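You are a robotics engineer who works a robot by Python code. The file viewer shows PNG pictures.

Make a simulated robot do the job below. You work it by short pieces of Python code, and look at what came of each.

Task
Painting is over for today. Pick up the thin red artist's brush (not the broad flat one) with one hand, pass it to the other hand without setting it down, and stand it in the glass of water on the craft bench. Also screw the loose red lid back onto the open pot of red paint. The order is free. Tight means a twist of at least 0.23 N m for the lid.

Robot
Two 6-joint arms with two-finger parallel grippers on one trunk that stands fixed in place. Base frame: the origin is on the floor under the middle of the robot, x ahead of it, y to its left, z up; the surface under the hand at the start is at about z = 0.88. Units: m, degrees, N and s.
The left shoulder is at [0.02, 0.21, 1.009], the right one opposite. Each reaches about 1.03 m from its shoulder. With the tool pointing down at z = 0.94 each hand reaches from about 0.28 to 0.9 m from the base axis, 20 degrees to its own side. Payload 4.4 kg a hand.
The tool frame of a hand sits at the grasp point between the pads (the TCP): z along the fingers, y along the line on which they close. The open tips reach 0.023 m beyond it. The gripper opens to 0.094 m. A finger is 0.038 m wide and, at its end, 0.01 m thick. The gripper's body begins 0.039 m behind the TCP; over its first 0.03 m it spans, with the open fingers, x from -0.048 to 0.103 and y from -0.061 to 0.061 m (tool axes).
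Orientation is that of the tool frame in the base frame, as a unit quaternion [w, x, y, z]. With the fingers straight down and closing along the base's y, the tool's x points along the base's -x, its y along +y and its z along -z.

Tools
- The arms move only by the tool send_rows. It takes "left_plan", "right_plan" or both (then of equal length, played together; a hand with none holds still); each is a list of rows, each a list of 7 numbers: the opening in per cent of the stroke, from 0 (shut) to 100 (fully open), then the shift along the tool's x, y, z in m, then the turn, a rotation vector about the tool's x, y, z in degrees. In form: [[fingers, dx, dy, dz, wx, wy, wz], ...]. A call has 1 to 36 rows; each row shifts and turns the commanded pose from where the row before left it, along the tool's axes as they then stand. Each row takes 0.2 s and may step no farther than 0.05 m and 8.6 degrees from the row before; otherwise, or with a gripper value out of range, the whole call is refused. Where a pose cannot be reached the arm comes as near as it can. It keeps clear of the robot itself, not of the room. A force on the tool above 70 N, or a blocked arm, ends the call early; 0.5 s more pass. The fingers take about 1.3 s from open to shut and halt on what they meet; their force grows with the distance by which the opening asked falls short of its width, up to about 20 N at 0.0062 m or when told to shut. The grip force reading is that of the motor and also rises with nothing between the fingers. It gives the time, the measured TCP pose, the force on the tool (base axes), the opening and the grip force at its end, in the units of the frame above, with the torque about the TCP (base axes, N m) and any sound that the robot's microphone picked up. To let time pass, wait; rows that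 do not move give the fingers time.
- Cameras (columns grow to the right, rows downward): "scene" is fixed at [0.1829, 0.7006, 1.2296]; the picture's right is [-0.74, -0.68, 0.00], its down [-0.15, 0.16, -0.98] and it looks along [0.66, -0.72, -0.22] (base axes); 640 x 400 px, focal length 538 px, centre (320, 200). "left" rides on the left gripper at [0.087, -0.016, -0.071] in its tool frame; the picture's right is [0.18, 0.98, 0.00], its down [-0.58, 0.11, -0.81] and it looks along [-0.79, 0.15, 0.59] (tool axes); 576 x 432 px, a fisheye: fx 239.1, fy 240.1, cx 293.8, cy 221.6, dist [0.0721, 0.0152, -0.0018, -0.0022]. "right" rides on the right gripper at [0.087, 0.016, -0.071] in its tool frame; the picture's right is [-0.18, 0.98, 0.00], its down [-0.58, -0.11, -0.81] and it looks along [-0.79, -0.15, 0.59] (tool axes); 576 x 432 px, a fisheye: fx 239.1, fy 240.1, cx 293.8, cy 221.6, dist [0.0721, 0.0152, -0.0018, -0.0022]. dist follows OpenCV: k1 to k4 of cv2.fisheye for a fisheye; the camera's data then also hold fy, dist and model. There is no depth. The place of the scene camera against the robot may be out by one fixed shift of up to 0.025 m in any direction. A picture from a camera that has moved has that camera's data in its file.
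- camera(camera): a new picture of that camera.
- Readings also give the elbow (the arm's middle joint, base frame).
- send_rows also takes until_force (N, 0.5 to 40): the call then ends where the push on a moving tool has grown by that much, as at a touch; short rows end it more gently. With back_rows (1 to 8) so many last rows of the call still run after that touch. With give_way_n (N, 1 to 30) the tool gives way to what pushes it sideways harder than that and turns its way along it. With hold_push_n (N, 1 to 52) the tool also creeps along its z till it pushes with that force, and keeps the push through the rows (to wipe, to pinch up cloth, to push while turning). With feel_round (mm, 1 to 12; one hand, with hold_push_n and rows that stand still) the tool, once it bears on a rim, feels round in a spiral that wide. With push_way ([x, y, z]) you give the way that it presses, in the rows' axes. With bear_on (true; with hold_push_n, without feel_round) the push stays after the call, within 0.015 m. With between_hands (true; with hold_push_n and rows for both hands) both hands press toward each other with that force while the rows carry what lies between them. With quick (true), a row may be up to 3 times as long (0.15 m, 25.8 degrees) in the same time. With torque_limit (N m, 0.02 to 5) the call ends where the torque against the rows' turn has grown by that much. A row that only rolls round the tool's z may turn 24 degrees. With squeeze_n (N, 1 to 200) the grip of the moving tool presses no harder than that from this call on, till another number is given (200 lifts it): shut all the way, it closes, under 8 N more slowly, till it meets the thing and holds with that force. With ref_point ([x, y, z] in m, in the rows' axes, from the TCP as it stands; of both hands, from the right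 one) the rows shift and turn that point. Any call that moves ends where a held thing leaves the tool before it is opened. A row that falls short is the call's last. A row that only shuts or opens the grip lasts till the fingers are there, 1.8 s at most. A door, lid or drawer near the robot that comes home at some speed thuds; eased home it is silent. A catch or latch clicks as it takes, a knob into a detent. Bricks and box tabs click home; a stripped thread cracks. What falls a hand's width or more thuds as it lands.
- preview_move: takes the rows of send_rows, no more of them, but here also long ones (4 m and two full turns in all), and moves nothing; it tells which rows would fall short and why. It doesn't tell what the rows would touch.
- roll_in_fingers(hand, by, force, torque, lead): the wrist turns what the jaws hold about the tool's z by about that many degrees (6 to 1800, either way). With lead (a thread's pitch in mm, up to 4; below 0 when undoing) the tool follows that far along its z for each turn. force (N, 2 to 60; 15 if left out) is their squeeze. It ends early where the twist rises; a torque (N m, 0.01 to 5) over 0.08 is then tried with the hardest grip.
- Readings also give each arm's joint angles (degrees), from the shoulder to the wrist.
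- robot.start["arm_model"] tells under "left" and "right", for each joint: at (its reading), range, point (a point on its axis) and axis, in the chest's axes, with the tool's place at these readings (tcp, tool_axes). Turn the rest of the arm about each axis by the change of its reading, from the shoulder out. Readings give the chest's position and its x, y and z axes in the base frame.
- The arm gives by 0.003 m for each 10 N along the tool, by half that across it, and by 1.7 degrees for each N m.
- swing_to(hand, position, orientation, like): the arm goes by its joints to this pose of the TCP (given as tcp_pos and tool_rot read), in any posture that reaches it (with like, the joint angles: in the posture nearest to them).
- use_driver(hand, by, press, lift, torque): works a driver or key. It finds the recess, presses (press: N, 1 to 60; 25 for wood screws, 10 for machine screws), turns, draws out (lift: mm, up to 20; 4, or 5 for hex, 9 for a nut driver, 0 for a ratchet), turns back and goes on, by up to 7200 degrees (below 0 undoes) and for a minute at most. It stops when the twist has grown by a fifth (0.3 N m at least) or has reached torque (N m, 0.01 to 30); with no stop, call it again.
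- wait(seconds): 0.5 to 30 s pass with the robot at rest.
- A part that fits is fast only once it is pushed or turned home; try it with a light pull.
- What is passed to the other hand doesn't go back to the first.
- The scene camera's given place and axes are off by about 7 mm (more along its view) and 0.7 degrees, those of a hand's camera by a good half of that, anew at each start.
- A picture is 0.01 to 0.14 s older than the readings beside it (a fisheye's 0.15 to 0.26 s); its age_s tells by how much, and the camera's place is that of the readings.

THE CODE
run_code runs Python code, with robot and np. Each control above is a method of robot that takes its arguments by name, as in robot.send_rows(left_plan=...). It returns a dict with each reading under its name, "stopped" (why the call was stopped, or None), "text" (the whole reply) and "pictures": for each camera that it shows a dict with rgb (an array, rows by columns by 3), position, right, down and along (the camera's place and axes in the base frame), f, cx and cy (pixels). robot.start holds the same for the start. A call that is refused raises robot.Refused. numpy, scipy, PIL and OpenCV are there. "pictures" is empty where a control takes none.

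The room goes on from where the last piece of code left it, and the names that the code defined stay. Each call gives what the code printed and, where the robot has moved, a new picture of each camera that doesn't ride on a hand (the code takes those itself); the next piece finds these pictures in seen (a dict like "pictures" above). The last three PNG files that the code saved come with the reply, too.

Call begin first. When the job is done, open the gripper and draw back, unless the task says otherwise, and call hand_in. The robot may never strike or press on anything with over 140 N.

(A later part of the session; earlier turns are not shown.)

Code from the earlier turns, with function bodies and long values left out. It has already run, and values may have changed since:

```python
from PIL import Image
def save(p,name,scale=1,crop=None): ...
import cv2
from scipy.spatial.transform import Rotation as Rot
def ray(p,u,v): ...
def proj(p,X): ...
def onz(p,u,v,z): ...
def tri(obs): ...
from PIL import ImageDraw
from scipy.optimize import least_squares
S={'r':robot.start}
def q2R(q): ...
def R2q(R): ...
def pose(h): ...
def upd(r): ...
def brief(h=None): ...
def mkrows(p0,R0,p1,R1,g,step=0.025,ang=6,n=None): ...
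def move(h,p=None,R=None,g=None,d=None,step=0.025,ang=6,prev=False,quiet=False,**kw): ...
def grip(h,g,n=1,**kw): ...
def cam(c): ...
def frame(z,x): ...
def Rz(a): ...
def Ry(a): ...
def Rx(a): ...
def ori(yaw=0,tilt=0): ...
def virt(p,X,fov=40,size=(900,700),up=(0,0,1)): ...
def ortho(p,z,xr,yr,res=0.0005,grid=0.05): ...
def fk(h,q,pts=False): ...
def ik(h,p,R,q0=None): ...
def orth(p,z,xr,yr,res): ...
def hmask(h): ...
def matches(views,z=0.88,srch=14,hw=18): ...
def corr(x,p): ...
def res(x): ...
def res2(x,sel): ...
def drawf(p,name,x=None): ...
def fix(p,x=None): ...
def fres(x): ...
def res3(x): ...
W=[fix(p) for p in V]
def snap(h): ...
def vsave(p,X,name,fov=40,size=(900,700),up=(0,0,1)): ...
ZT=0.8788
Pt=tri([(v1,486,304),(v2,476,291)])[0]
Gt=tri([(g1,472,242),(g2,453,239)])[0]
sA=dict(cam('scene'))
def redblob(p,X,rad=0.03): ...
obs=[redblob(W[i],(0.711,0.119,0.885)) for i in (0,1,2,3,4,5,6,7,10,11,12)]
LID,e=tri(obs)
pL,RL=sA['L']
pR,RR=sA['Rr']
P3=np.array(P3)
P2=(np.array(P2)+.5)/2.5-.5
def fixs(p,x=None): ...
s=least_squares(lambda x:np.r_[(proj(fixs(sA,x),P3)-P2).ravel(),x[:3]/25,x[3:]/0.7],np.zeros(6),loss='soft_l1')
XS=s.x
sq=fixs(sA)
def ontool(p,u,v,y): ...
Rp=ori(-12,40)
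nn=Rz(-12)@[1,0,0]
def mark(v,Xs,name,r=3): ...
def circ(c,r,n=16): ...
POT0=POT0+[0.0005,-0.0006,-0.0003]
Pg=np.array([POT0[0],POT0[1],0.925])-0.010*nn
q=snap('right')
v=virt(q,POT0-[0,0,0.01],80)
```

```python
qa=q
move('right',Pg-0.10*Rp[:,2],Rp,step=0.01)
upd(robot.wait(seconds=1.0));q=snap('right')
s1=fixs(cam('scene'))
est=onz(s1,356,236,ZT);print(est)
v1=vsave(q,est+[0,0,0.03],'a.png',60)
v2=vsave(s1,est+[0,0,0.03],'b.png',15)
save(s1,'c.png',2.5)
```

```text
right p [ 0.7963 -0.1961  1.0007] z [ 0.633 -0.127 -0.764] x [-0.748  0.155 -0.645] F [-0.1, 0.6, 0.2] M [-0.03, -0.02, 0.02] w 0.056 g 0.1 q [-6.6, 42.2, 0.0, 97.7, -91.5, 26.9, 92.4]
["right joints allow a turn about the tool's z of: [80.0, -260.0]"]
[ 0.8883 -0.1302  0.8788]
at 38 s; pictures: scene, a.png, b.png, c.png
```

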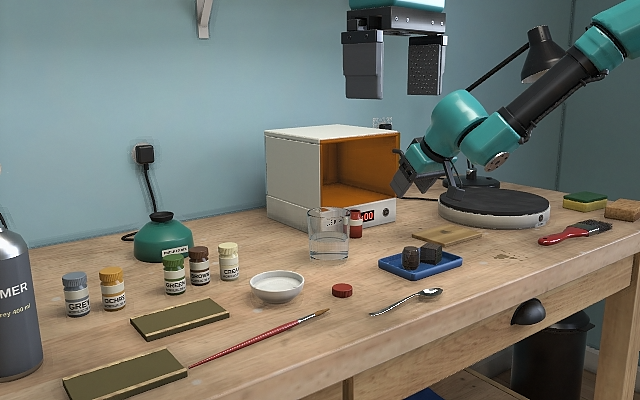

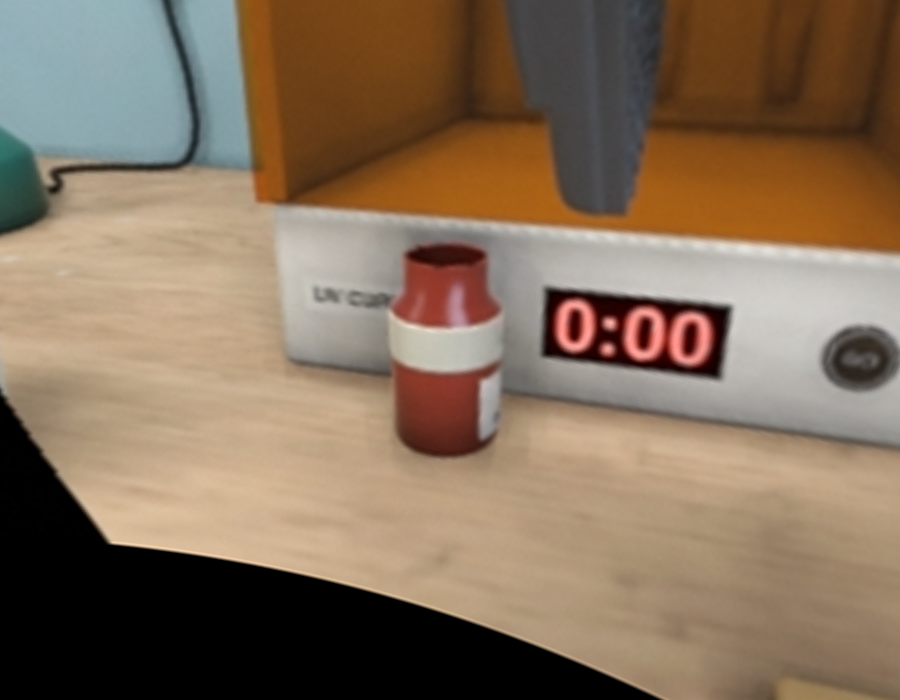

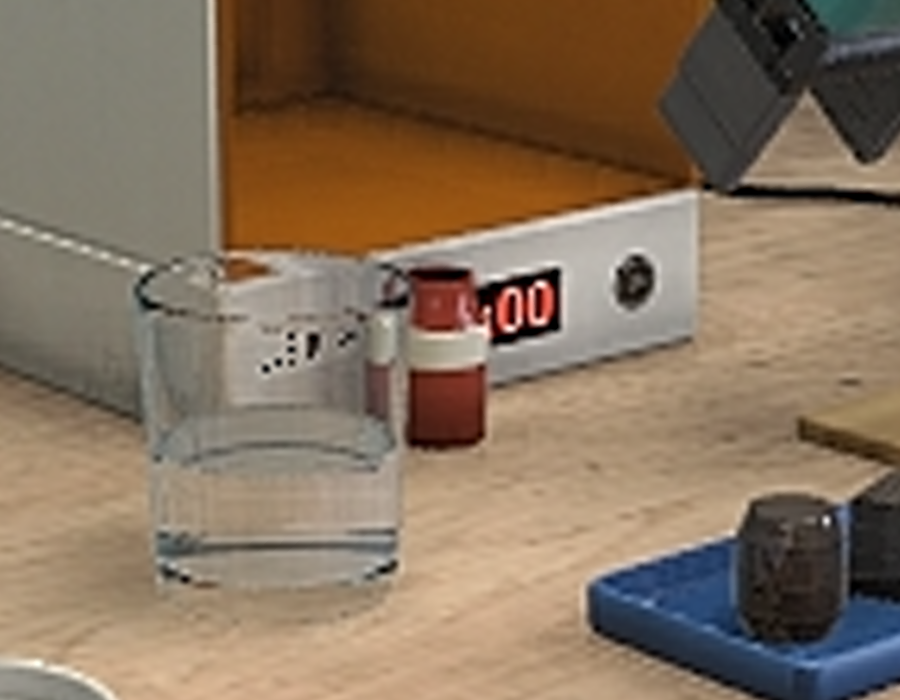

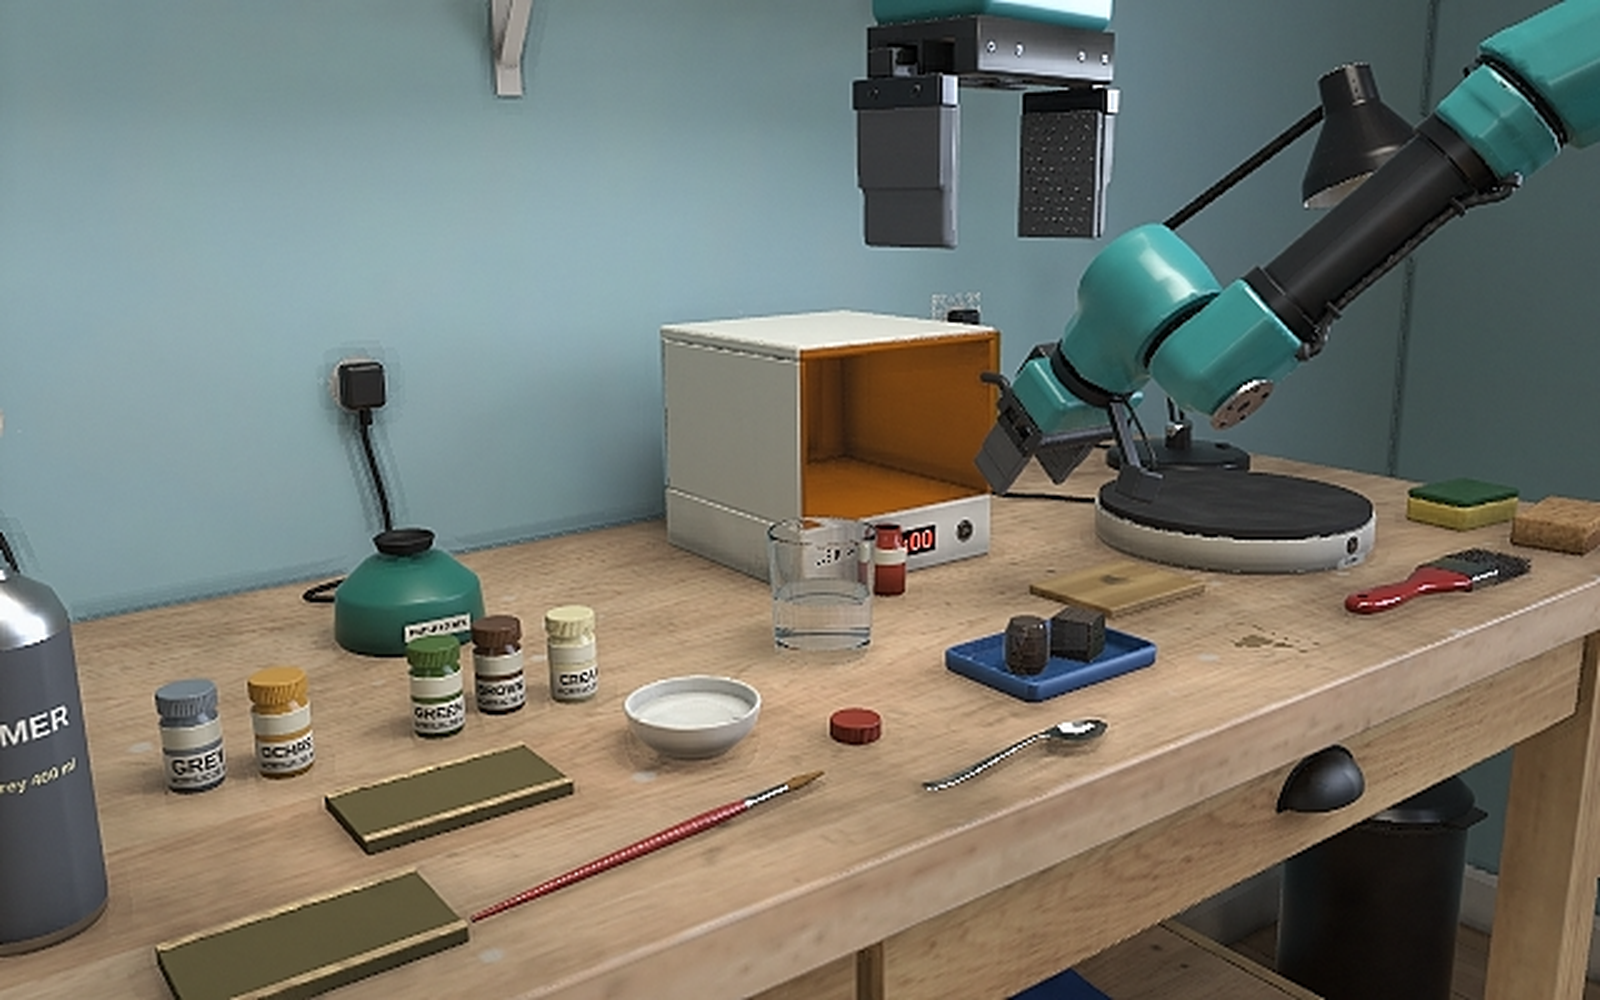

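```python
POT1,e=tri([(v1,446,255),(v2,442,274)]);print(POT1,e,onz(v1,446,255,0.9362))
Pg=np.array([POT1[0],POT1[1],0.925])-0.010*nn
move('right',Pg-0.10*Rp[:,2],Rp,step=0.015)
move('right',Pg-0.045*Rp[:,2],Rp,step=0.01,until_force=4)
upd(robot.wait(seconds=0.5));q=snap('right')
v=virt(q,POT1-[0,0,0.02],60);mark(v,circ(POT1,0.011)+circ([POT1[0],POT1[1],ZT],0.016),'a.png',2)
```

```text
[ 0.8907 -0.1287  0.9355] [0.0007, 0.0007] [ 0.8909 -0.1287  0.9362]
right p [ 0.8177 -0.1128  1.0023] z [ 0.623 -0.138 -0.77 ] x [-0.753  0.16  -0.638] F [0.3, 0.2, 0.0] M [0.01, 0.01, -0.03] w 0.056 g 0.0 q [-13.7, 48.1, 0.0, 90.0, -82.6, 32.3, 88.8]
["right joints allow a turn about the tool's z of: [80.0, -260.0]"]
right p [ 0.8537 -0.1211  0.9609] z [ 0.63  -0.134 -0.765] x [-0.747  0.163 -0.644] F [-0.2, 0.1, -0.9] M [0.01, 0.02, 0.02] w 0.056 g 0.1 q [-11.2, 54.0, 0.0, 83.7, -83.9, 30.4, 88.2]
["right joints allow a turn about the tool's z of: [80.0, -260.0]"]
at 43 s; pictures: scene, a.png
```

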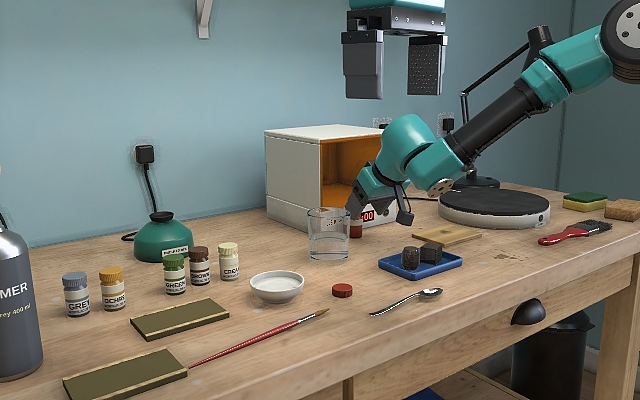

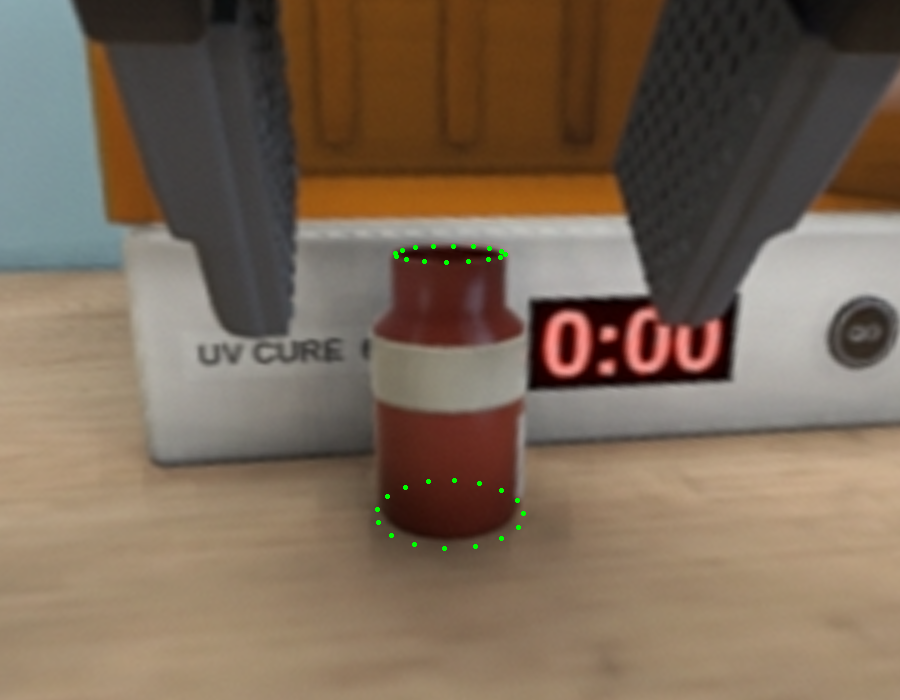

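```python
move('right',Pg,Rp,step=0.005,until_force=4)
upd(robot.wait(seconds=0.5));q=snap('right')
v=virt(q,POT1-[0,0,0.02],60);mark(v,circ(POT1,0.011)+circ([POT1[0],POT1[1],ZT],0.016),'a.png',2)
```

```text
right p [ 0.8814 -0.1249  0.9243] z [ 0.629 -0.133 -0.766] x [-0.749  0.163 -0.643] F [-0.2, -0.6, -0.5] M [-0.02, 0.03, 0.01] w 0.056 g 0.1 q [-9.7, 59.4, 0.0, 77.3, -83.0, 29.5, 85.9]
["right joints allow a turn about the tool's z of: [80.0, -250.0]"]
at 46 s; pictures: scene, a.png
```

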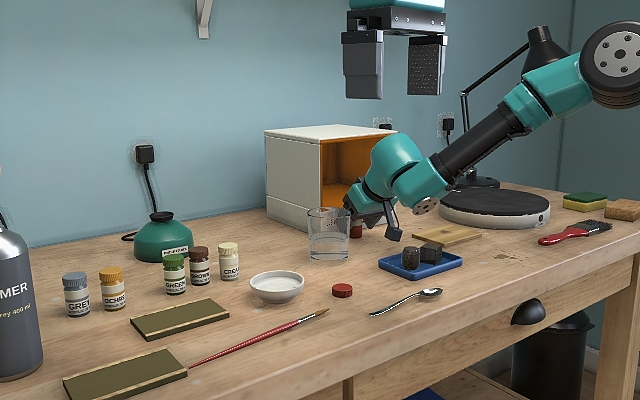

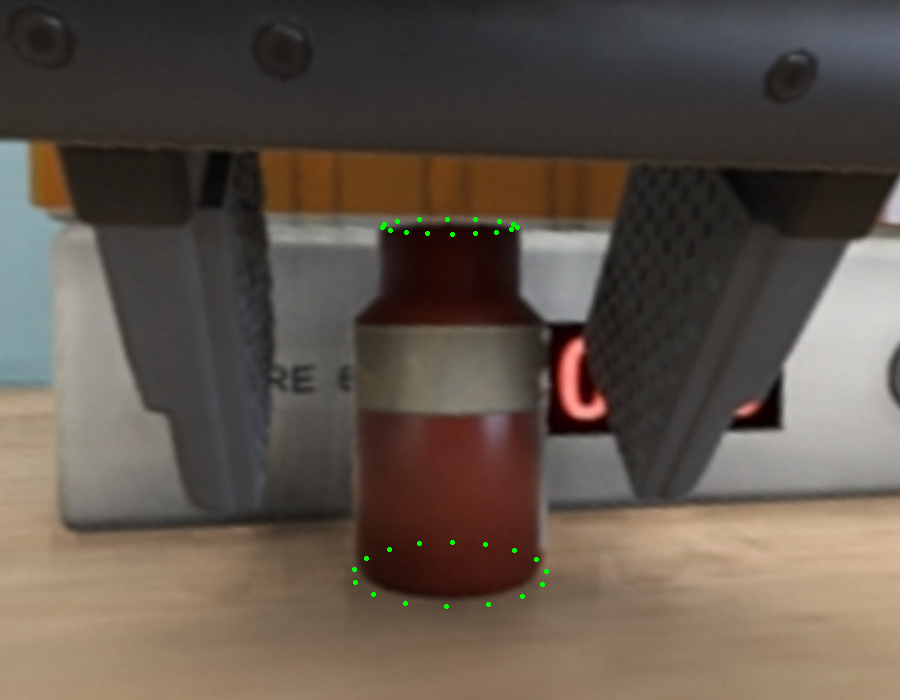

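```python
move('right',d=(-0.0002,-0.0012,0),R=Rp)
grip('right',38)
grip('right',0,squeeze_n=14)
PgM,RgM=pose('right')
move('right',d=(-0.004,0.001,0.012),step=0.004)
upd(robot.wait(seconds=0.5));q=snap('right');brief('right')
p,R=pose('right');c=POT1+p-PgM
v=virt(q,c-[0,0,0.02],60);mark(v,circ(c,0.011)+circ(c-[0,0,0.057],0.016),'a.png',2)
```

```text
right p [ 0.88   -0.1271  0.9246] z [ 0.625 -0.132 -0.769] x [-0.754  0.153 -0.639] F [0.5, 0.1, 0.4] M [0.0, 0.01, 0.01] w 0.056 g 0.1 q [-9.6, 59.3, 0.0, 77.1, -82.1, 29.5, 84.4]
["right joints allow a turn about the tool's z of: [80.0, -250.0]"]
right p [ 0.88   -0.1271  0.9246] z [ 0.625 -0.132 -0.769] x [-0.754  0.153 -0.639] F [-0.7, 0.8, -0.3] M [0.01, -0.01, 0.01] w 0.0358 g 0.0 q [-9.6, 59.3, 0.0, 77.1, -82.1, 29.5, 84.4]
["right joints allow a turn about the tool's z of: [80.0, -250.0]"]
right p [ 0.88   -0.1271  0.9246] z [ 0.625 -0.133 -0.769] x [-0.754  0.153 -0.639] F [0.3, 1.0, 0.2] M [0.03, 0.01, 0.0] w 0.031 g 13.3 q [-9.6, 59.3, 0.0, 77.1, -82.1, 29.5, 84.4]
["right joints allow a turn about the tool's z of: [80.0, -250.0]"]
right p [ 0.8762 -0.1249  0.9359] z [ 0.624 -0.131 -0.77 ] x [-0.755  0.152 -0.638] F [-0.9, -0.1, 0.3] M [0.0, 0.0, 0.02] w 0.031 g 13.2 q [-10.2, 58.1, 0.0, 78.0, -81.2, 29.9, 83.7]
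["right joints allow a turn about the tool's z of: [90.0, -250.0]"]
right p [ 0.8762 -0.1249  0.936 ] z [ 0.624 -0.131 -0.77 ] x [-0.755  0.152 -0.638] F [0.0, 0.6, -0.9] M [0.02, 0.0, 0.02] w 0.031 g 13.2 q [-10.2, 58.1, 0.0, 78.0, -81.2, 29.9, 83.7]
at 49 s; pictures: scene, a.png
```

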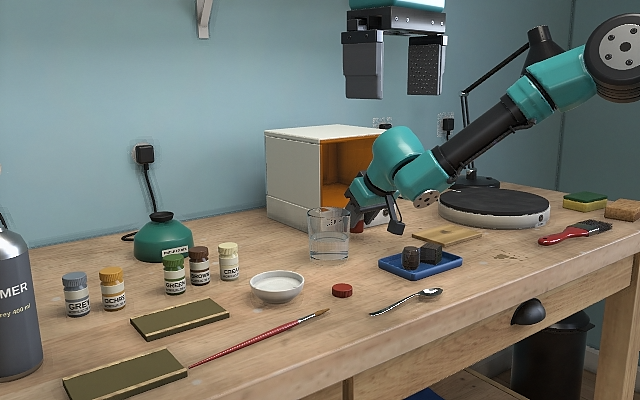

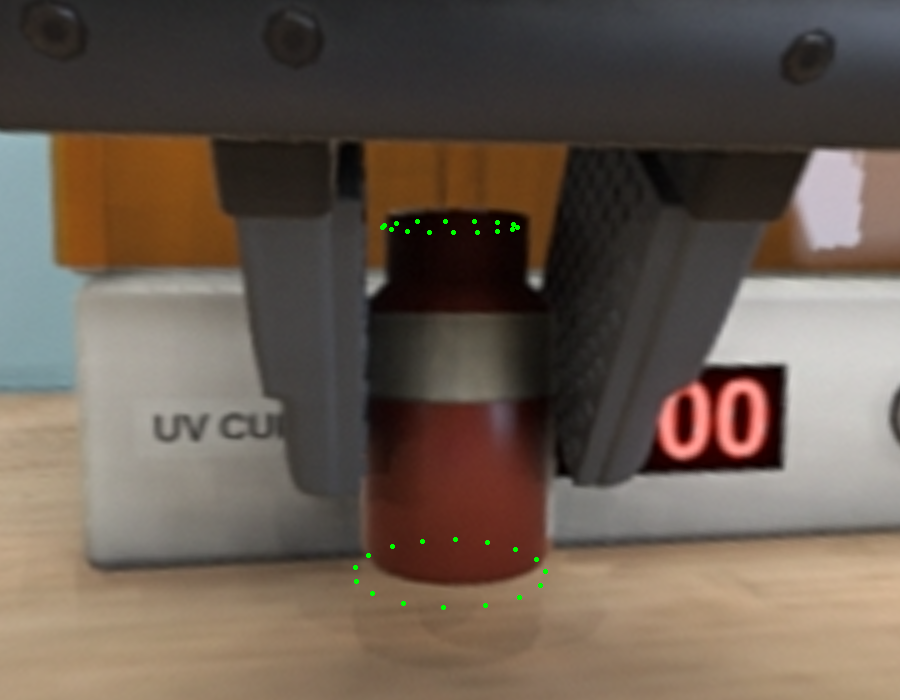

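```python
ne=Rz(-10.8)@[1,0,0];le=Rz(-10.8)@[0,1,0]
SP=np.array([0.554+0.19*-0.085,-0.085,0])+0.043*ne;print(SP)
Pd=np.array([SP[0],SP[1],0.9246])-0.0105*nn
for p in [(0.84,-0.12,1.01),(0.7,-0.11,1.01),Pd+[0,0,0.08],Pd]: print(ik('right',np.array(p),RgM))
move('right',(0.85,-0.125,1.01),RgM,step=0.012)
move('right',Pd+[0,0,0.08],RgM,step=0.018)
move('right',Pd+[0,0,0.012],RgM,step=0.01)
upd(robot.wait(seconds=0.5));q=snap('right');s1=fixs(cam('scene'))
c=np.array([SP[0],SP[1],0.948])
mark(virt(s1,c-[0,0,0.02],20),circ([SP[0],SP[1],ZT],0.016),'b.png',2)
mark(virt(q,c-[0,0,0.03],70),circ([SP[0],SP[1],ZT],0.016),'a.png',2)
```

```text
[ 0.5801 -0.0931  0.    ]
(array([-13.4,  49.7,   0. ,  84.6, -76.9,  32.5,  81.4]), 0.0)
(array([ -14.7,   36.3,    0. ,  113.6, -100.5,   32.9,  110.4]), 0.0)
(array([ -18.9,   27.9,    0. ,  133.8, -111.9,   38. ,  129.1]), 0.0)
(array([ -13.6,   36.4,    0. ,  134.9, -127.9,   41.7,  143.2]), 0.0)
right p [ 0.8478 -0.125   1.0096] z [ 0.624 -0.133 -0.77 ] x [-0.755  0.151 -0.638] F [0.4, 0.4, -0.3] M [0.02, 0.04, -0.03] w 0.031 g 13.4 q [-13.1, 50.7, 0.0, 82.4, -74.8, 32.6, 78.7]
["right joints allow a turn about the tool's z of: [90.0, -250.0]"]
right p [ 0.5709 -0.0906  1.0038] z [ 0.63  -0.136 -0.765] x [-0.749  0.153 -0.644] F [-0.4, 0.1, 0.2] M [0.0, 0.02, 0.01] w 0.031 g 13.0 q [-18.7, 28.5, 0.0, 133.6, -112.9, 38.3, 130.1]
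["right joints allow a turn about the tool's z of: [40.0, -300.0]"]
right p [ 0.5698 -0.0905  0.9348] z [ 0.626 -0.132 -0.769] x [-0.752  0.16  -0.639] F [-0.2, -0.1, -0.5] M [0.01, 0.03, -0.02] w 0.031 g 13.3 q [-14.3, 35.2, 0.0, 134.8, -126.1, 40.8, 141.9]
["right joints allow a turn about the tool's z of: [30.0, -310.0]"]
at 57 s; pictures: scene, b.png, a.png
```

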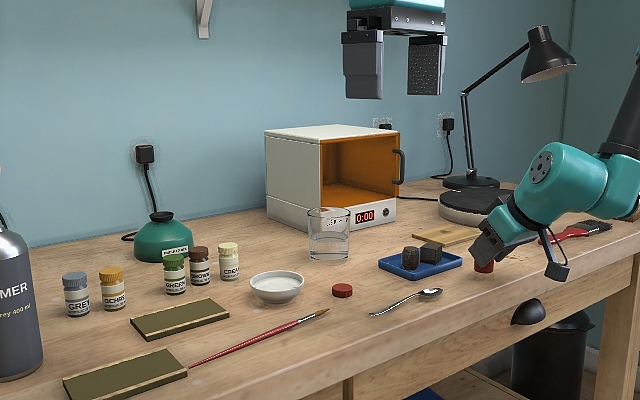

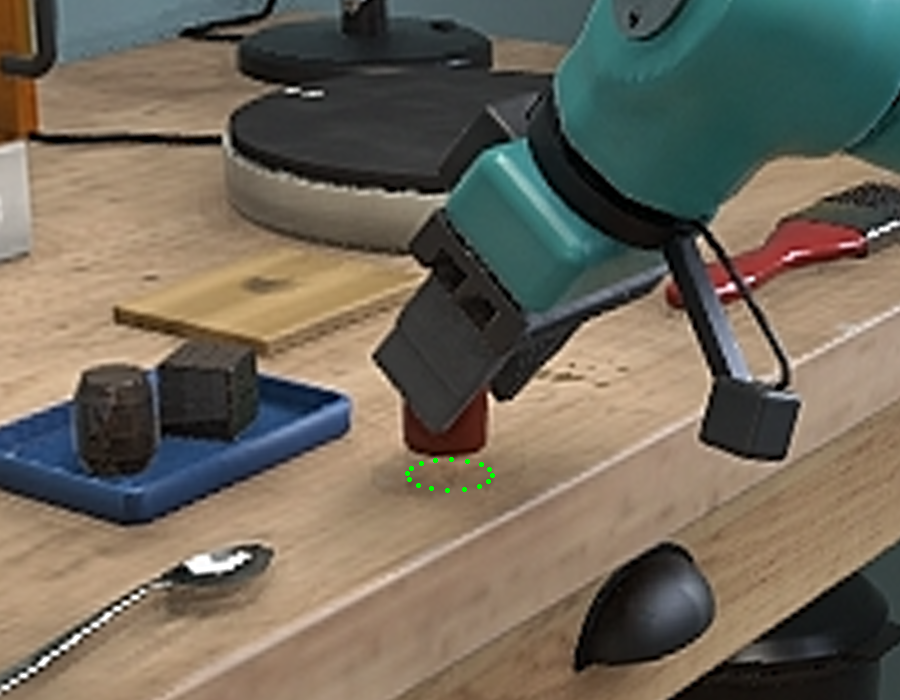

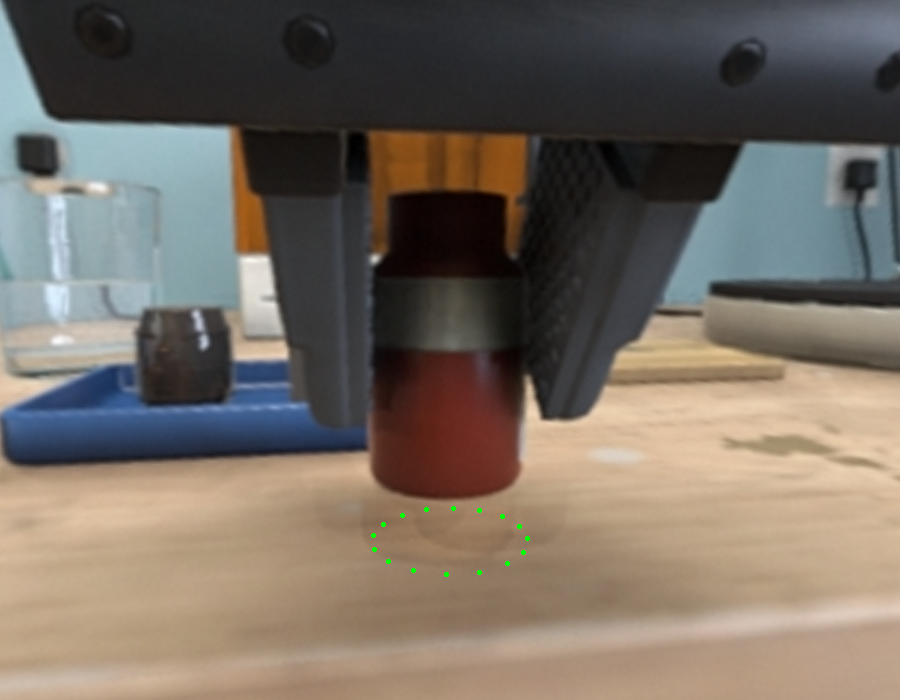

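```python
move('right',d=(0,0,-0.006),R=RgM,step=0.003,until_force=2.5)
r=move('right',d=(0,0,-0.009),step=0.0008,until_force=2.5)
upd(robot.wait(seconds=0.6));brief('right')
```

```text
right p [ 0.569  -0.0906  0.9292] z [ 0.628 -0.136 -0.766] x [-0.751  0.152 -0.643] F [-0.1, 0.3, -0.5] M [-0.01, 0.01, 0.0] w 0.031 g 13.2 q [-14.0, 36.0, 0.0, 135.0, -127.4, 41.8, 142.9]
["right joints allow a turn about the tool's z of: [30.0, -310.0]"]
right p [ 0.5703 -0.0885  0.9227] z [ 0.63  -0.135 -0.765] x [-0.749  0.154 -0.645] F [-0.8, 0.6, 0.2] M [0.0, 0.01, -0.01] w 0.031 g 13.5 q [-13.7, 36.8, 0.0, 134.7, -128.1, 42.1, 143.6]
STOPPED stopped in row 9 (right hand): the force on the tool changed by as much as was asked; the commanded pose now lies on the row's line, as far along as the tool got
["right joints allow a turn about the tool's z of: [30.0, -310.0]", "stopped in row 9 (right hand): the force on the tool changed by as much as was asked; the commanded pose now lies on the row's line, as far along as the tool got"]
right p [ 0.5703 -0.0886  0.9227] z [ 0.63  -0.135 -0.765] x [-0.749  0.154 -0.645] F [-0.5, 0.2, 0.1] M [-0.02, 0.05, -0.01] w 0.031 g 13.0 q [-13.7, 36.8, 0.0, 134.7, -128.1, 42.1, 143.6]
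at 61 s; pictures: scene
```

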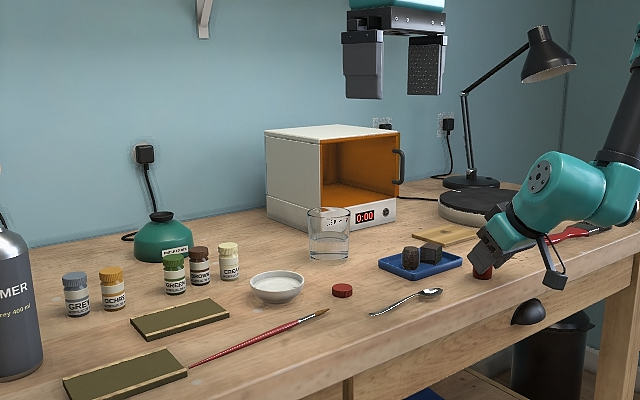

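```python
grip('right',38);grip('right',65)
p,R=pose('right')
move('right',p-0.06*R[:,2],step=0.012)
upd(robot.wait(seconds=0.5));qb=snap('right');s1=fixs(cam('scene'))
c=np.array([SP[0],SP[1],0.935])
v1=vsave(qb,c-[0,0,0.02],'a.png',50);v2=vsave(s1,c-[0,0,0.02],'b.png',12)
Rh=ori(-10.8,85)
Ph=np.array([SP[0],SP[1],0.903])-0.010*ne
for q0 in (None,[-14,50,0,130,30,-80,-20]):
    print(ik('right',Ph,Rh,q0),ik('right',Ph-0.07*ne+[0,0,0.1],Rh,q0))
for q0 in (None,[-14,50,0,130,30,-80,-20]):
    print(ik('left',Ph,Rh,q0),ik('left',Ph-0.07*ne+[0,0,0.1],Rh,q0))
```

```text
right p [ 0.5703 -0.0886  0.9227] z [ 0.63  -0.135 -0.765] x [-0.749  0.154 -0.645] F [0.4, 0.0, 0.1] M [0.01, -0.02, 0.01] w 0.0361 g 0.0 q [-13.7, 36.8, 0.0, 134.7, -128.1, 42.1, 143.6]
["right joints allow a turn about the tool's z of: [30.0, -310.0]"]
right p [ 0.5703 -0.0886  0.9227] z [ 0.63  -0.135 -0.765] x [-0.749  0.154 -0.645] F [0.1, 0.4, 0.3] M [0.01, 0.02, 0.0] w 0.0612 g 0.1 q [-13.7, 36.8, 0.0, 134.7, -128.1, 42.1, 143.6]
["right joints allow a turn about the tool's z of: [30.0, -310.0]"]
right p [ 0.5329 -0.0822  0.969 ] z [ 0.63  -0.135 -0.765] x [-0.749  0.154 -0.645] F [0.2, -1.4, -0.2] M [-0.01, 0.01, 0.0] w 0.0612 g 0.0 q [-18.7, 30.1, 0.0, 139.6, -121.1, 41.7, 140.7]
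["right joints allow a turn about the tool's z of: [30.0, -310.0]"]
(array([  -6.6,   54.3,    0. ,  138. , -161.3,  100.7,  164.3]), 0.0) (array([ -17.2,   40.9,    0. ,  147. , -150. ,   96.4,  164.3]), 0.1028)
(array([-24.7,  55.1,   0. , 127.6,  36.5, -91.2, -18.1]), 0.0) (array([-35.1,  41.4,   0. , 136.6,  47. , -87.6, -21.2]), 0.0)
(array([-38.5,  60.6,   0. , 119.5,  30. , -81.7, -19.8]), 0.0) (array([-46.4,  46.6,   0. , 129.8,  38.4, -78.8, -22.2]), 0.0)
(array([-38.5,  60.6,   0. , 119.5,  30. , -81.7, -19.8]), 0.0) (array([-46.4,  46.6,   0. , 129.8,  38.4, -78.8, -22.2]), 0.0)
at 64 s; pictures: scene, a.png, b.png
```

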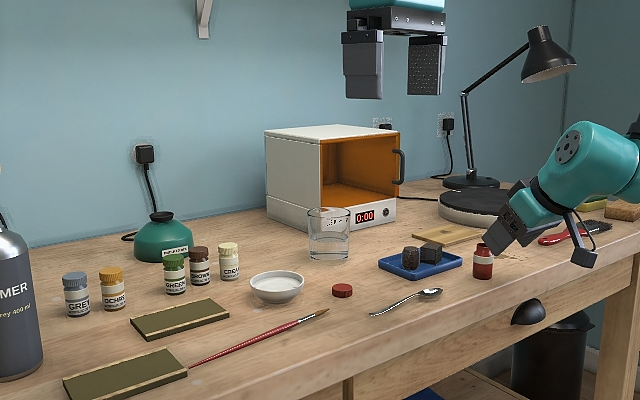

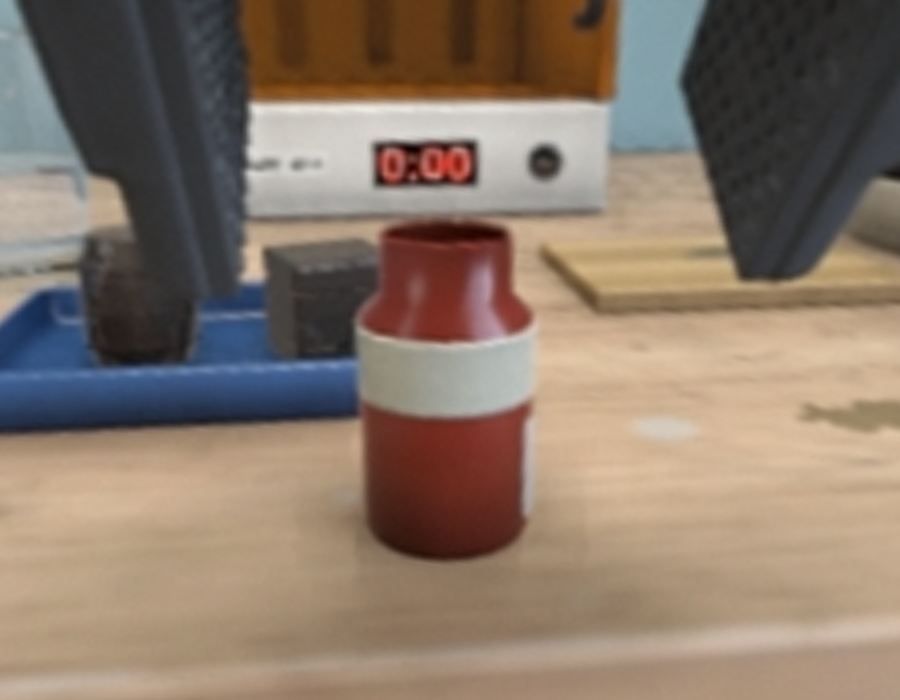

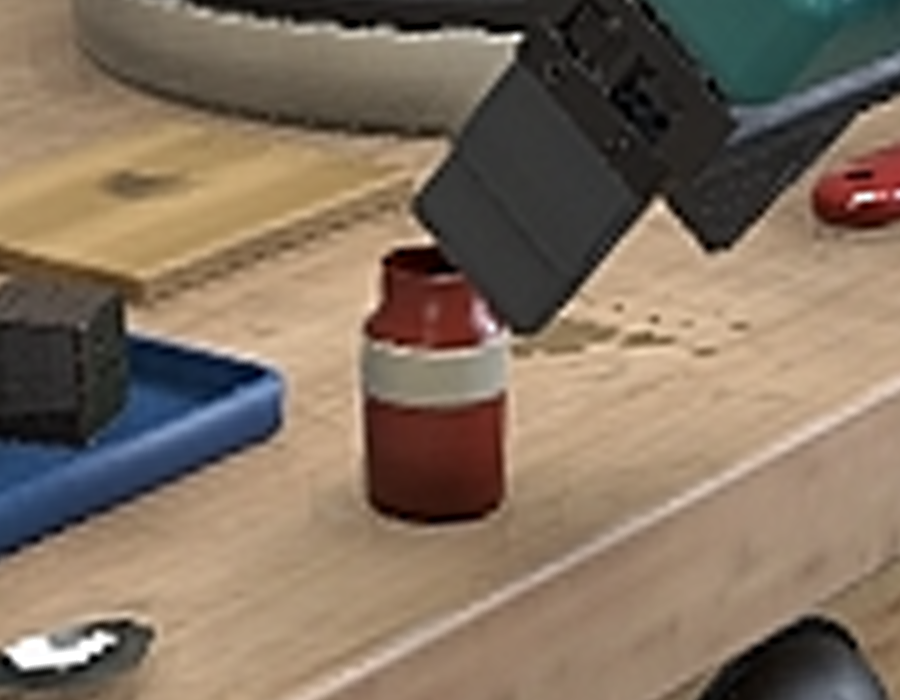

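```python
POT2,e=tri([(v1,446,234),(v2,433,262)]);print(POT2,e,onz(v1,446,234,0.9362))
move('right',(0.53,-0.12,1.10),ori(-10.8,30))
Pw=np.array([0.53,-0.10,1.10]);qq,e=ik('right',Pw,Rh,[-24.7,55,0,127.6,36.5,-91,-18]);print(qq,e)
r=upd(robot.swing_to(hand='right',position=[float(x) for x in Pw],orientation=R2q(Rh),like=[float(x) for x in qq]));brief('right')
```

```text
[ 0.5845 -0.0937  0.935 ] [0.0003, 0.0003] [ 0.5798 -0.0922  0.9362]
right p [ 0.5307 -0.1201  1.1022] z [ 0.487 -0.087 -0.869] x [-0.855  0.158 -0.495] F [-1.1, -0.4, 0.1] M [0.02, 0.02, -0.01] w 0.0612 g 0.0 q [-26.7, 15.4, 0.0, 129.9, -67.6, 37.2, 88.8]
["right joints allow a turn about the tool's z of: [80.0, -260.0]"]
[-34.   26.6   0.  131.4  48.3 -73.9 -35.9] 0.0
right p [ 0.5295 -0.1003  1.0993] z [ 0.978 -0.191 -0.086] x [-0.085  0.014 -0.996] F [-0.5, -0.6, 0.3] M [0.01, 0.01, 0.02] w 0.0612 g 0.1 q [-34.0, 26.8, 0.0, 131.3, 48.3, -74.1, -36.0]
at 70 s; pictures: scene
```

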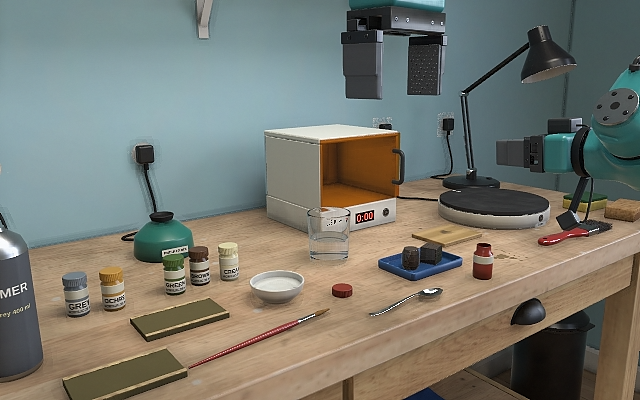

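```python
POT2=np.array([0.583,-0.0932,0.936])
Ph=np.array([POT2[0],POT2[1],0.903])-0.010*ne
print(ik('right',Ph-0.06*ne,Rh))
move('right',Ph-0.06*ne+[0,0,0.12],Rh,step=0.02)
move('right',Ph-0.06*ne+[0,0,0.004],Rh,step=0.015)
LV=[]
for p,yaw in [((0.60,-0.02,1.10),-30),((0.60,-0.08,1.02),-60),((0.59,-0.08,1.02),-10)]:
    print(ik('left',np.array(p),ori(yaw,0)))
    r=move('left',p,ori(yaw,0),step=0.03,ang=8)
    if r['stopped']: break
    upd(robot.wait(seconds=0.5));LV.append(snap('left'))
    if len(LV)==2: break
vs=[vsave(q,POT2-[0,0,0.01],n,36) for q,n in zip(LV,('a.png','b.png','c.png'))]
```

```text
(array([-29.5,  56.6,   0. , 134. ,  41.8, -97. , -12.6]), 0.0)
right p [ 0.5158 -0.0804  1.0255] z [ 0.978 -0.188 -0.087] x [-0.085  0.017 -0.996] F [0.0, 0.0, 0.3] M [0.02, 0.02, -0.01] w 0.0612 g 0.1 q [-34.6, 38.2, 0.0, 134.5, 46.8, -84.0, -25.0]
["right joints allow a turn about the tool's z of: [190.0, -140.0]"]
right p [ 0.5141 -0.0786  0.9049] z [ 0.979 -0.183 -0.087] x [-0.085  0.016 -0.996] F [0.5, 0.4, -0.3] M [-0.07, 0.03, -0.03] w 0.0612 g 0.1 q [-29.8, 56.4, 0.0, 134.1, 41.5, -96.8, -12.8]
["right joints allow a turn about the tool's z of: [180.0, -160.0]"]
(array([-33.9,  37.7,   0. ,  89.1, -18.2,  65.8,  13.2]), 0.0)
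left p [ 0.6008 -0.0236  1.0978] z [ 0.001  0.002 -1.   ] x [-0.866  0.5    0.001] F [-0.7, 0.1, -0.7] M [0.02, -0.02, -0.01] w 0.094 g 0.1 q [-33.9, 38.1, 0.0, 88.8, -18.3, 65.7, 13.3]
["left joints allow a turn about the tool's z of: [180.0, -160.0]"]
(array([-35.9,  45.6,   0. ,  90.2, -19.1,  57.8, -11.9]), 0.0)
left p [ 0.6014 -0.0716  1.0316] z [ 0.001  0.002 -1.   ] x [-0.558  0.83   0.001] F [0.2, -0.7, -0.8] M [-0.01, 0.01, 0.02] w 0.094 g 0.0 q [-35.6, 44.4, 0.0, 90.1, -19.1, 59.0, -8.5]
['left hand out of reach, approached as far as the arm can: row 4 (row 4: the arm would meet the other arm; short by 0.014 m and 4.0 degrees)', "left joints allow a turn about the tool's z of: [160.0, -180.0]"]
at 78 s; pictures: scene, a.png, b.png
```

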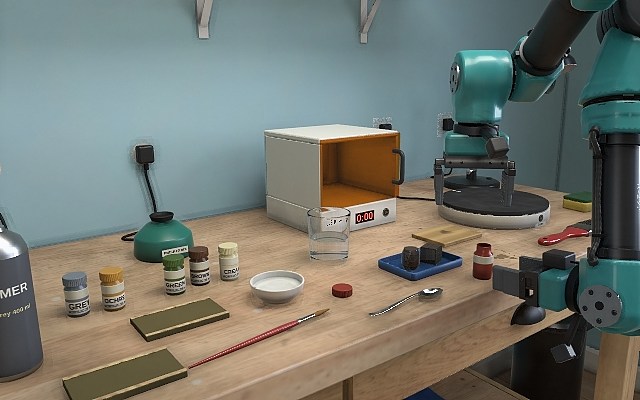

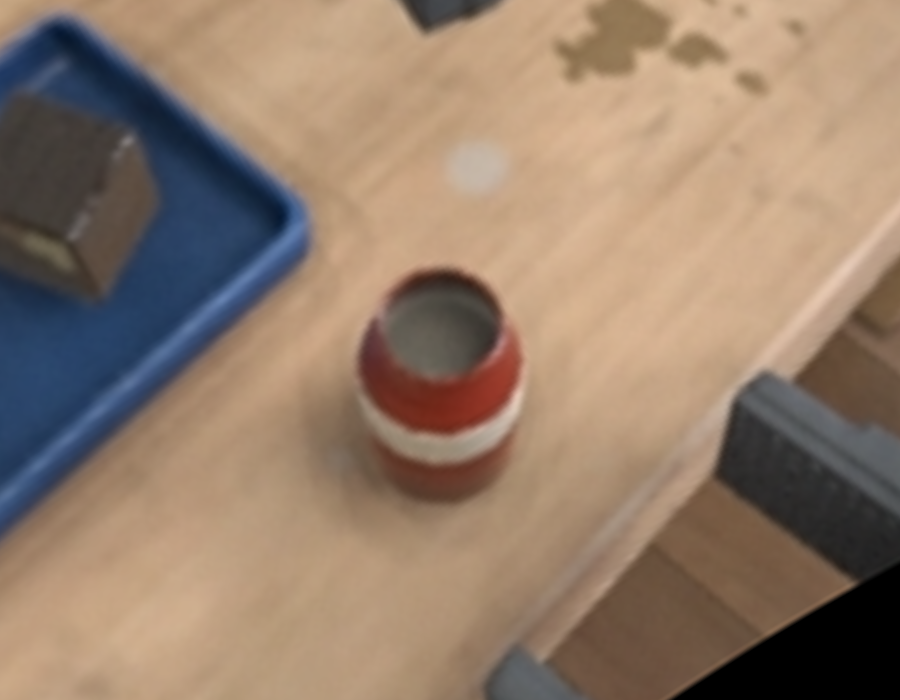

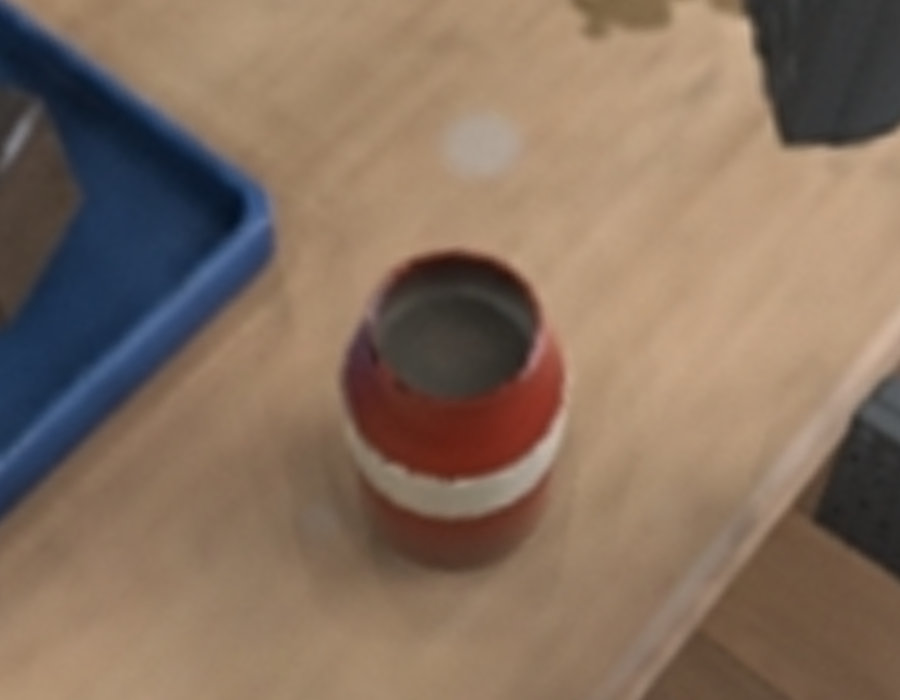

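```python
print(onz(vs[0],442,323,0.9362),onz(vs[1],455,327,0.9362),tri([(vs[0],442,323),(vs[1],455,327),(v1,446,234)]))
def segs(h,q):
    p,T,P=fk(h,q,True);return [P[1],P[3],P[4],P[5],P[6],p]
def clear(ql,qr):
    A=segs('left',ql);B=segs('right',qr);t=np.linspace(0,1,15)[:,None];best=(9,)
    for i in range(4):
        for j in range(4):
            a=A[i]+(A[i+1]-A[i])*t;b=B[j]+(B[j+1]-B[j])*t
            d=np.linalg.norm(a[:,None]-b[None],axis=2).min()
            if d<best[0]: best=(round(d,3),i,j)
    return best
ql,qr=S['r']['left_joint angles'],S['r']['right_joint angles']
print(np.array(segs('left',ql)));print(np.array(segs('right',qr)));print(clear(ql,qr))
Ps=np.array([0.583,-0.093,0.952])
qls=ik('left',Ps,ori(-30,0))[0];qrs=ik('right',Ps,ori(0,0),[-16,26,0,98,-21,63,27])[0]
for yaw in (-10.8,0,10,20,30):
    R=ori(yaw,85);d=Rz(yaw)@[1,0,0];P=np.array([0.583,-0.093,0.903])-0.01*d
    a=ik('right',P,R,[-24.7,55,0,127.6,36.5,-91,-18]);b=ik('right',P,R,[-6.6,54.3,0,138,-161,100,164])
    print('R holds',yaw,a,clear(qls,a[0]),b,clear(qls,b[0]))
for yaw in (-10.8,-20,-30,-40):
    R=ori(yaw,85);d=Rz(yaw)@[1,0,0];P=np.array([0.583,-0.093,0.903])-0.01*d
    a=ik('left',P,R,[-38,60,0,120,30,-81,-20]);print('L holds',yaw,a,clear(a[0],qrs))
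```

```text
[ 0.5846 -0.093   0.9362] [ 0.5815 -0.0918  0.9362] (array([ 0.5832, -0.093 ,  0.9354]), [0.0015, 0.0016, 0.0004])
[[ 0.0205  0.2103  1.0085]
 [ 0.3099  0.1206  1.367 ]
 [ 0.402   0.0402  1.3391]
 [ 0.6001 -0.0708  1.2093]
 [ 0.6002 -0.0707  1.1393]
 [ 0.6002 -0.0705  1.0322]]
[[ 0.0205 -0.2089  1.0085]
 [ 0.3778 -0.0939  1.2904]
 [ 0.3943 -0.0425  1.1771]
 [ 0.341  -0.0463  0.921 ]
 [ 0.4096 -0.0589  0.915 ]
 [ 0.5145 -0.0782  0.9057]]
(np.float64(0.124), 2, 1)
R holds -10.8 (array([-24.5,  55.1,   0. , 127.2,  36.4, -90.8, -18.3]), 0.0) (np.float64(0.087), 2, 1) (array([  -6.5,   54.3,    0. ,  137.6, -161.3,  100.3,  164.1]), 0.0) (np.float64(0.17), 3, 2)
R holds 0 (array([-21.4,  53.4,   0. , 131.9,  23.1, -90.2, -18. ]), 0.0) (np.float64(0.105), 2, 1) (array([  -6.5,   52.9,    0. ,  138. , -164. ,   96.1,  162.2]), 0.1433) (np.float64(0.173), 3, 2)
R holds 10 (array([-17.7,  51.7,   0. , 135.4,   9.9, -88.8, -18.7]), 0.0) (np.float64(0.128), 2, 2) (array([  -7.4,   51.2,    0. ,  138.3, -164. ,   91.5,  160.4]), 0.3012) (np.float64(0.172), 2, 2)
R holds 20 (array([-13.1,  49.8,   0. , 137.6,  -4. , -85.9, -19.7]), 0.0) (np.float64(0.156), 2, 2) (array([  -8.3,   49.3,    0. ,  138.4, -164. ,   85.8,  157.8]), 0.4571) (np.float64(0.17), 2, 2)
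R holds 30 (array([ -8.3,  47.9,   0. , 138.5, -18.2, -81.5, -20. ]), 0.0) (np.float64(0.186), 2, 1) (array([  -9. ,   46.9,    0. ,  138.1, -164. ,   78.1,  154. ]), 0.6097) (np.float64(0.16), 3, 3)
L holds -10.8 (array([-38.3,  60.6,   0. , 119.2,  29.8, -81.4, -20. ]), 0.0) (np.float64(0.145), 2, 2)
L holds -20 (array([-35.5,  59.2,   0. , 122.9,  18.2, -80.6, -18.5]), 0.0) (np.float64(0.159), 1, 2)
L holds -30 (array([-31.9,  57.7,   0. , 126. ,   4.9, -79. , -17.5]), 0.0) (np.float64(0.178), 2, 2)
L holds -40 (array([-27.7,  56.3,   0. , 127.8,  -9. , -76.5, -16.6]), 0.0) (np.float64(0.188), 3, 3)
at 78 s; pictures: none, as the robot has not moved
```

```python
move('left',(0.60,0.0,1.12),ori(-30,0),step=0.03,ang=8)
move('left',(0.50,0.38,1.18),ori(0,0),step=0.035,ang=8)
move('right',d=(0,0,0.2),step=0.025)
Pw=np.array([0.55,-0.13,1.10]);qq,e=ik('right',Pw,ori(0,0),[-16,26,0,98,-21,63,27]);print(qq,e)
r=upd(robot.swing_to(hand='right',position=[float(x) for x in Pw],orientation=R2q(ori(0,0)),like=[float(x) for x in qq]));brief('right')
```

```text
left p [0.5994 0.0015 1.1223] z [-0.006 -0.007 -1.   ] x [-0.867  0.499  0.002] F [0.2, -0.3, -0.9] M [0.0, -0.03, 0.01] w 0.094 g 0.1 q [-32.8, 35.5, 0.0, 88.5, -17.7, 68.3, 11.3]
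["left joints allow a turn about the tool's z of: [180.0, -160.0]"]
left p [0.503  0.3796 1.1816] z [-0.002  0.    -1.   ] x [-1.     0.008  0.002] F [0.9, 0.4, 0.6] M [-0.02, -0.01, -0.02] w 0.094 g 0.0 q [-3.0, 8.5, 0.0, 102.4, -21.2, 71.6, 9.9]
["left joints allow a turn about the tool's z of: [180.0, -160.0]"]
right p [ 0.5109 -0.08    1.1037] z [ 0.979 -0.181 -0.088] x [-0.087  0.015 -0.996] F [0.2, -0.2, 0.3] M [-0.01, 0.0, 0.0] w 0.0612 g 0.0 q [-37.7, 26.7, 0.0, 132.0, 51.5, -75.1, -36.3]
["right joints allow a turn about the tool's z of: [200.0, -130.0]"]
[-24.2  23.6   0.  106.4 -21.1  60.3  36.4] 0.0
right p [ 0.5505 -0.1301  1.0998] z [ 0.002 -0.004 -1.   ] x [-1.    -0.    -0.002] F [0.7, -0.5, 0.0] M [0.04, 0.01, -0.01] w 0.0612 g 0.1 q [-24.3, 23.7, 0.0, 106.4, -21.3, 60.3, 36.6]
at 88 s; pictures: scene
```

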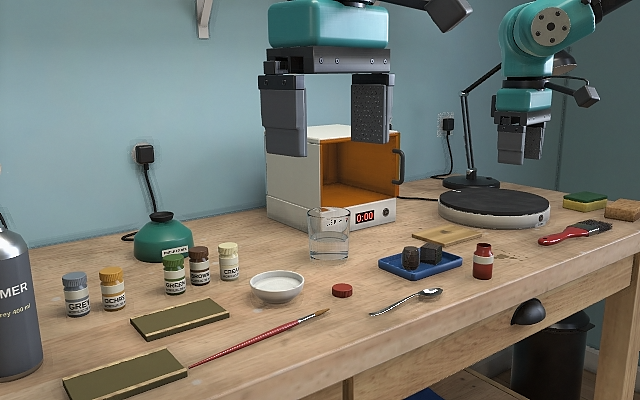

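```python
print(ik('right',np.array([0.715,0.12,0.905]),ori(0,0)),ik('right',np.array([0.715,0.12,0.905]),ori(90,0)))
move('right',(0.70,0.10,1.06),ori(0,0),step=0.03)
move('right',(0.714,0.1195,0.95),ori(0,0),step=0.015)
upd(robot.wait(seconds=0.5));qa=snap('right')
move('right',(0.714,0.1195,0.95),ori(60,0),ang=8)
upd(robot.wait(seconds=0.5));qb=snap('right')
va=vsave(qa,LID,'a.png',30);vb=vsave(qb,LID,'b.png',30)
s1=fixs(cam('scene'));vc=vsave(s1,LID,'c.png',8)
```

```text
(array([-30.6,  66.5,   0. ,  64.3, -19.7,  61.2,  42. ]), 0.0) (array([-30.6,  66.5,   0. ,  64.3, -19.7,  61.2, -48. ]), 0.0)
right p [0.6973 0.0985 1.061 ] z [-0.002  0.006 -1.   ] x [-1.     0.002  0.002] F [-0.7, -0.2, -0.3] M [0.01, -0.01, -0.01] w 0.0612 g 0.1 q [-33.5, 56.1, 0.0, 61.4, -16.8, 74.4, 39.8]
["right joints allow a turn about the tool's z of: [130.0, -210.0]"]
right p [0.7152 0.1204 0.9478] z [ 0.004 -0.002 -1.   ] x [-1.     0.002 -0.004] F [0.0, -0.9, -0.2] M [-0.02, 0.01, 0.01] w 0.0612 g 0.0 q [-31.7, 64.5, 0.0, 61.8, -18.9, 65.8, 41.4]
["right joints allow a turn about the tool's z of: [130.0, -210.0]"]
right p [0.7147 0.1194 0.9505] z [-0.003  0.001 -1.   ] x [-0.496 -0.868  0.001] F [-0.7, 0.5, -0.3] M [0.0, 0.01, -0.03] w 0.0612 g 0.0 q [-31.7, 64.1, 0.0, 62.0, -18.4, 65.9, -19.1]
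["right joints allow a turn about the tool's z of: [190.0, -150.0]"]
at 96 s; pictures: scene, a.png, b.png, c.png
```

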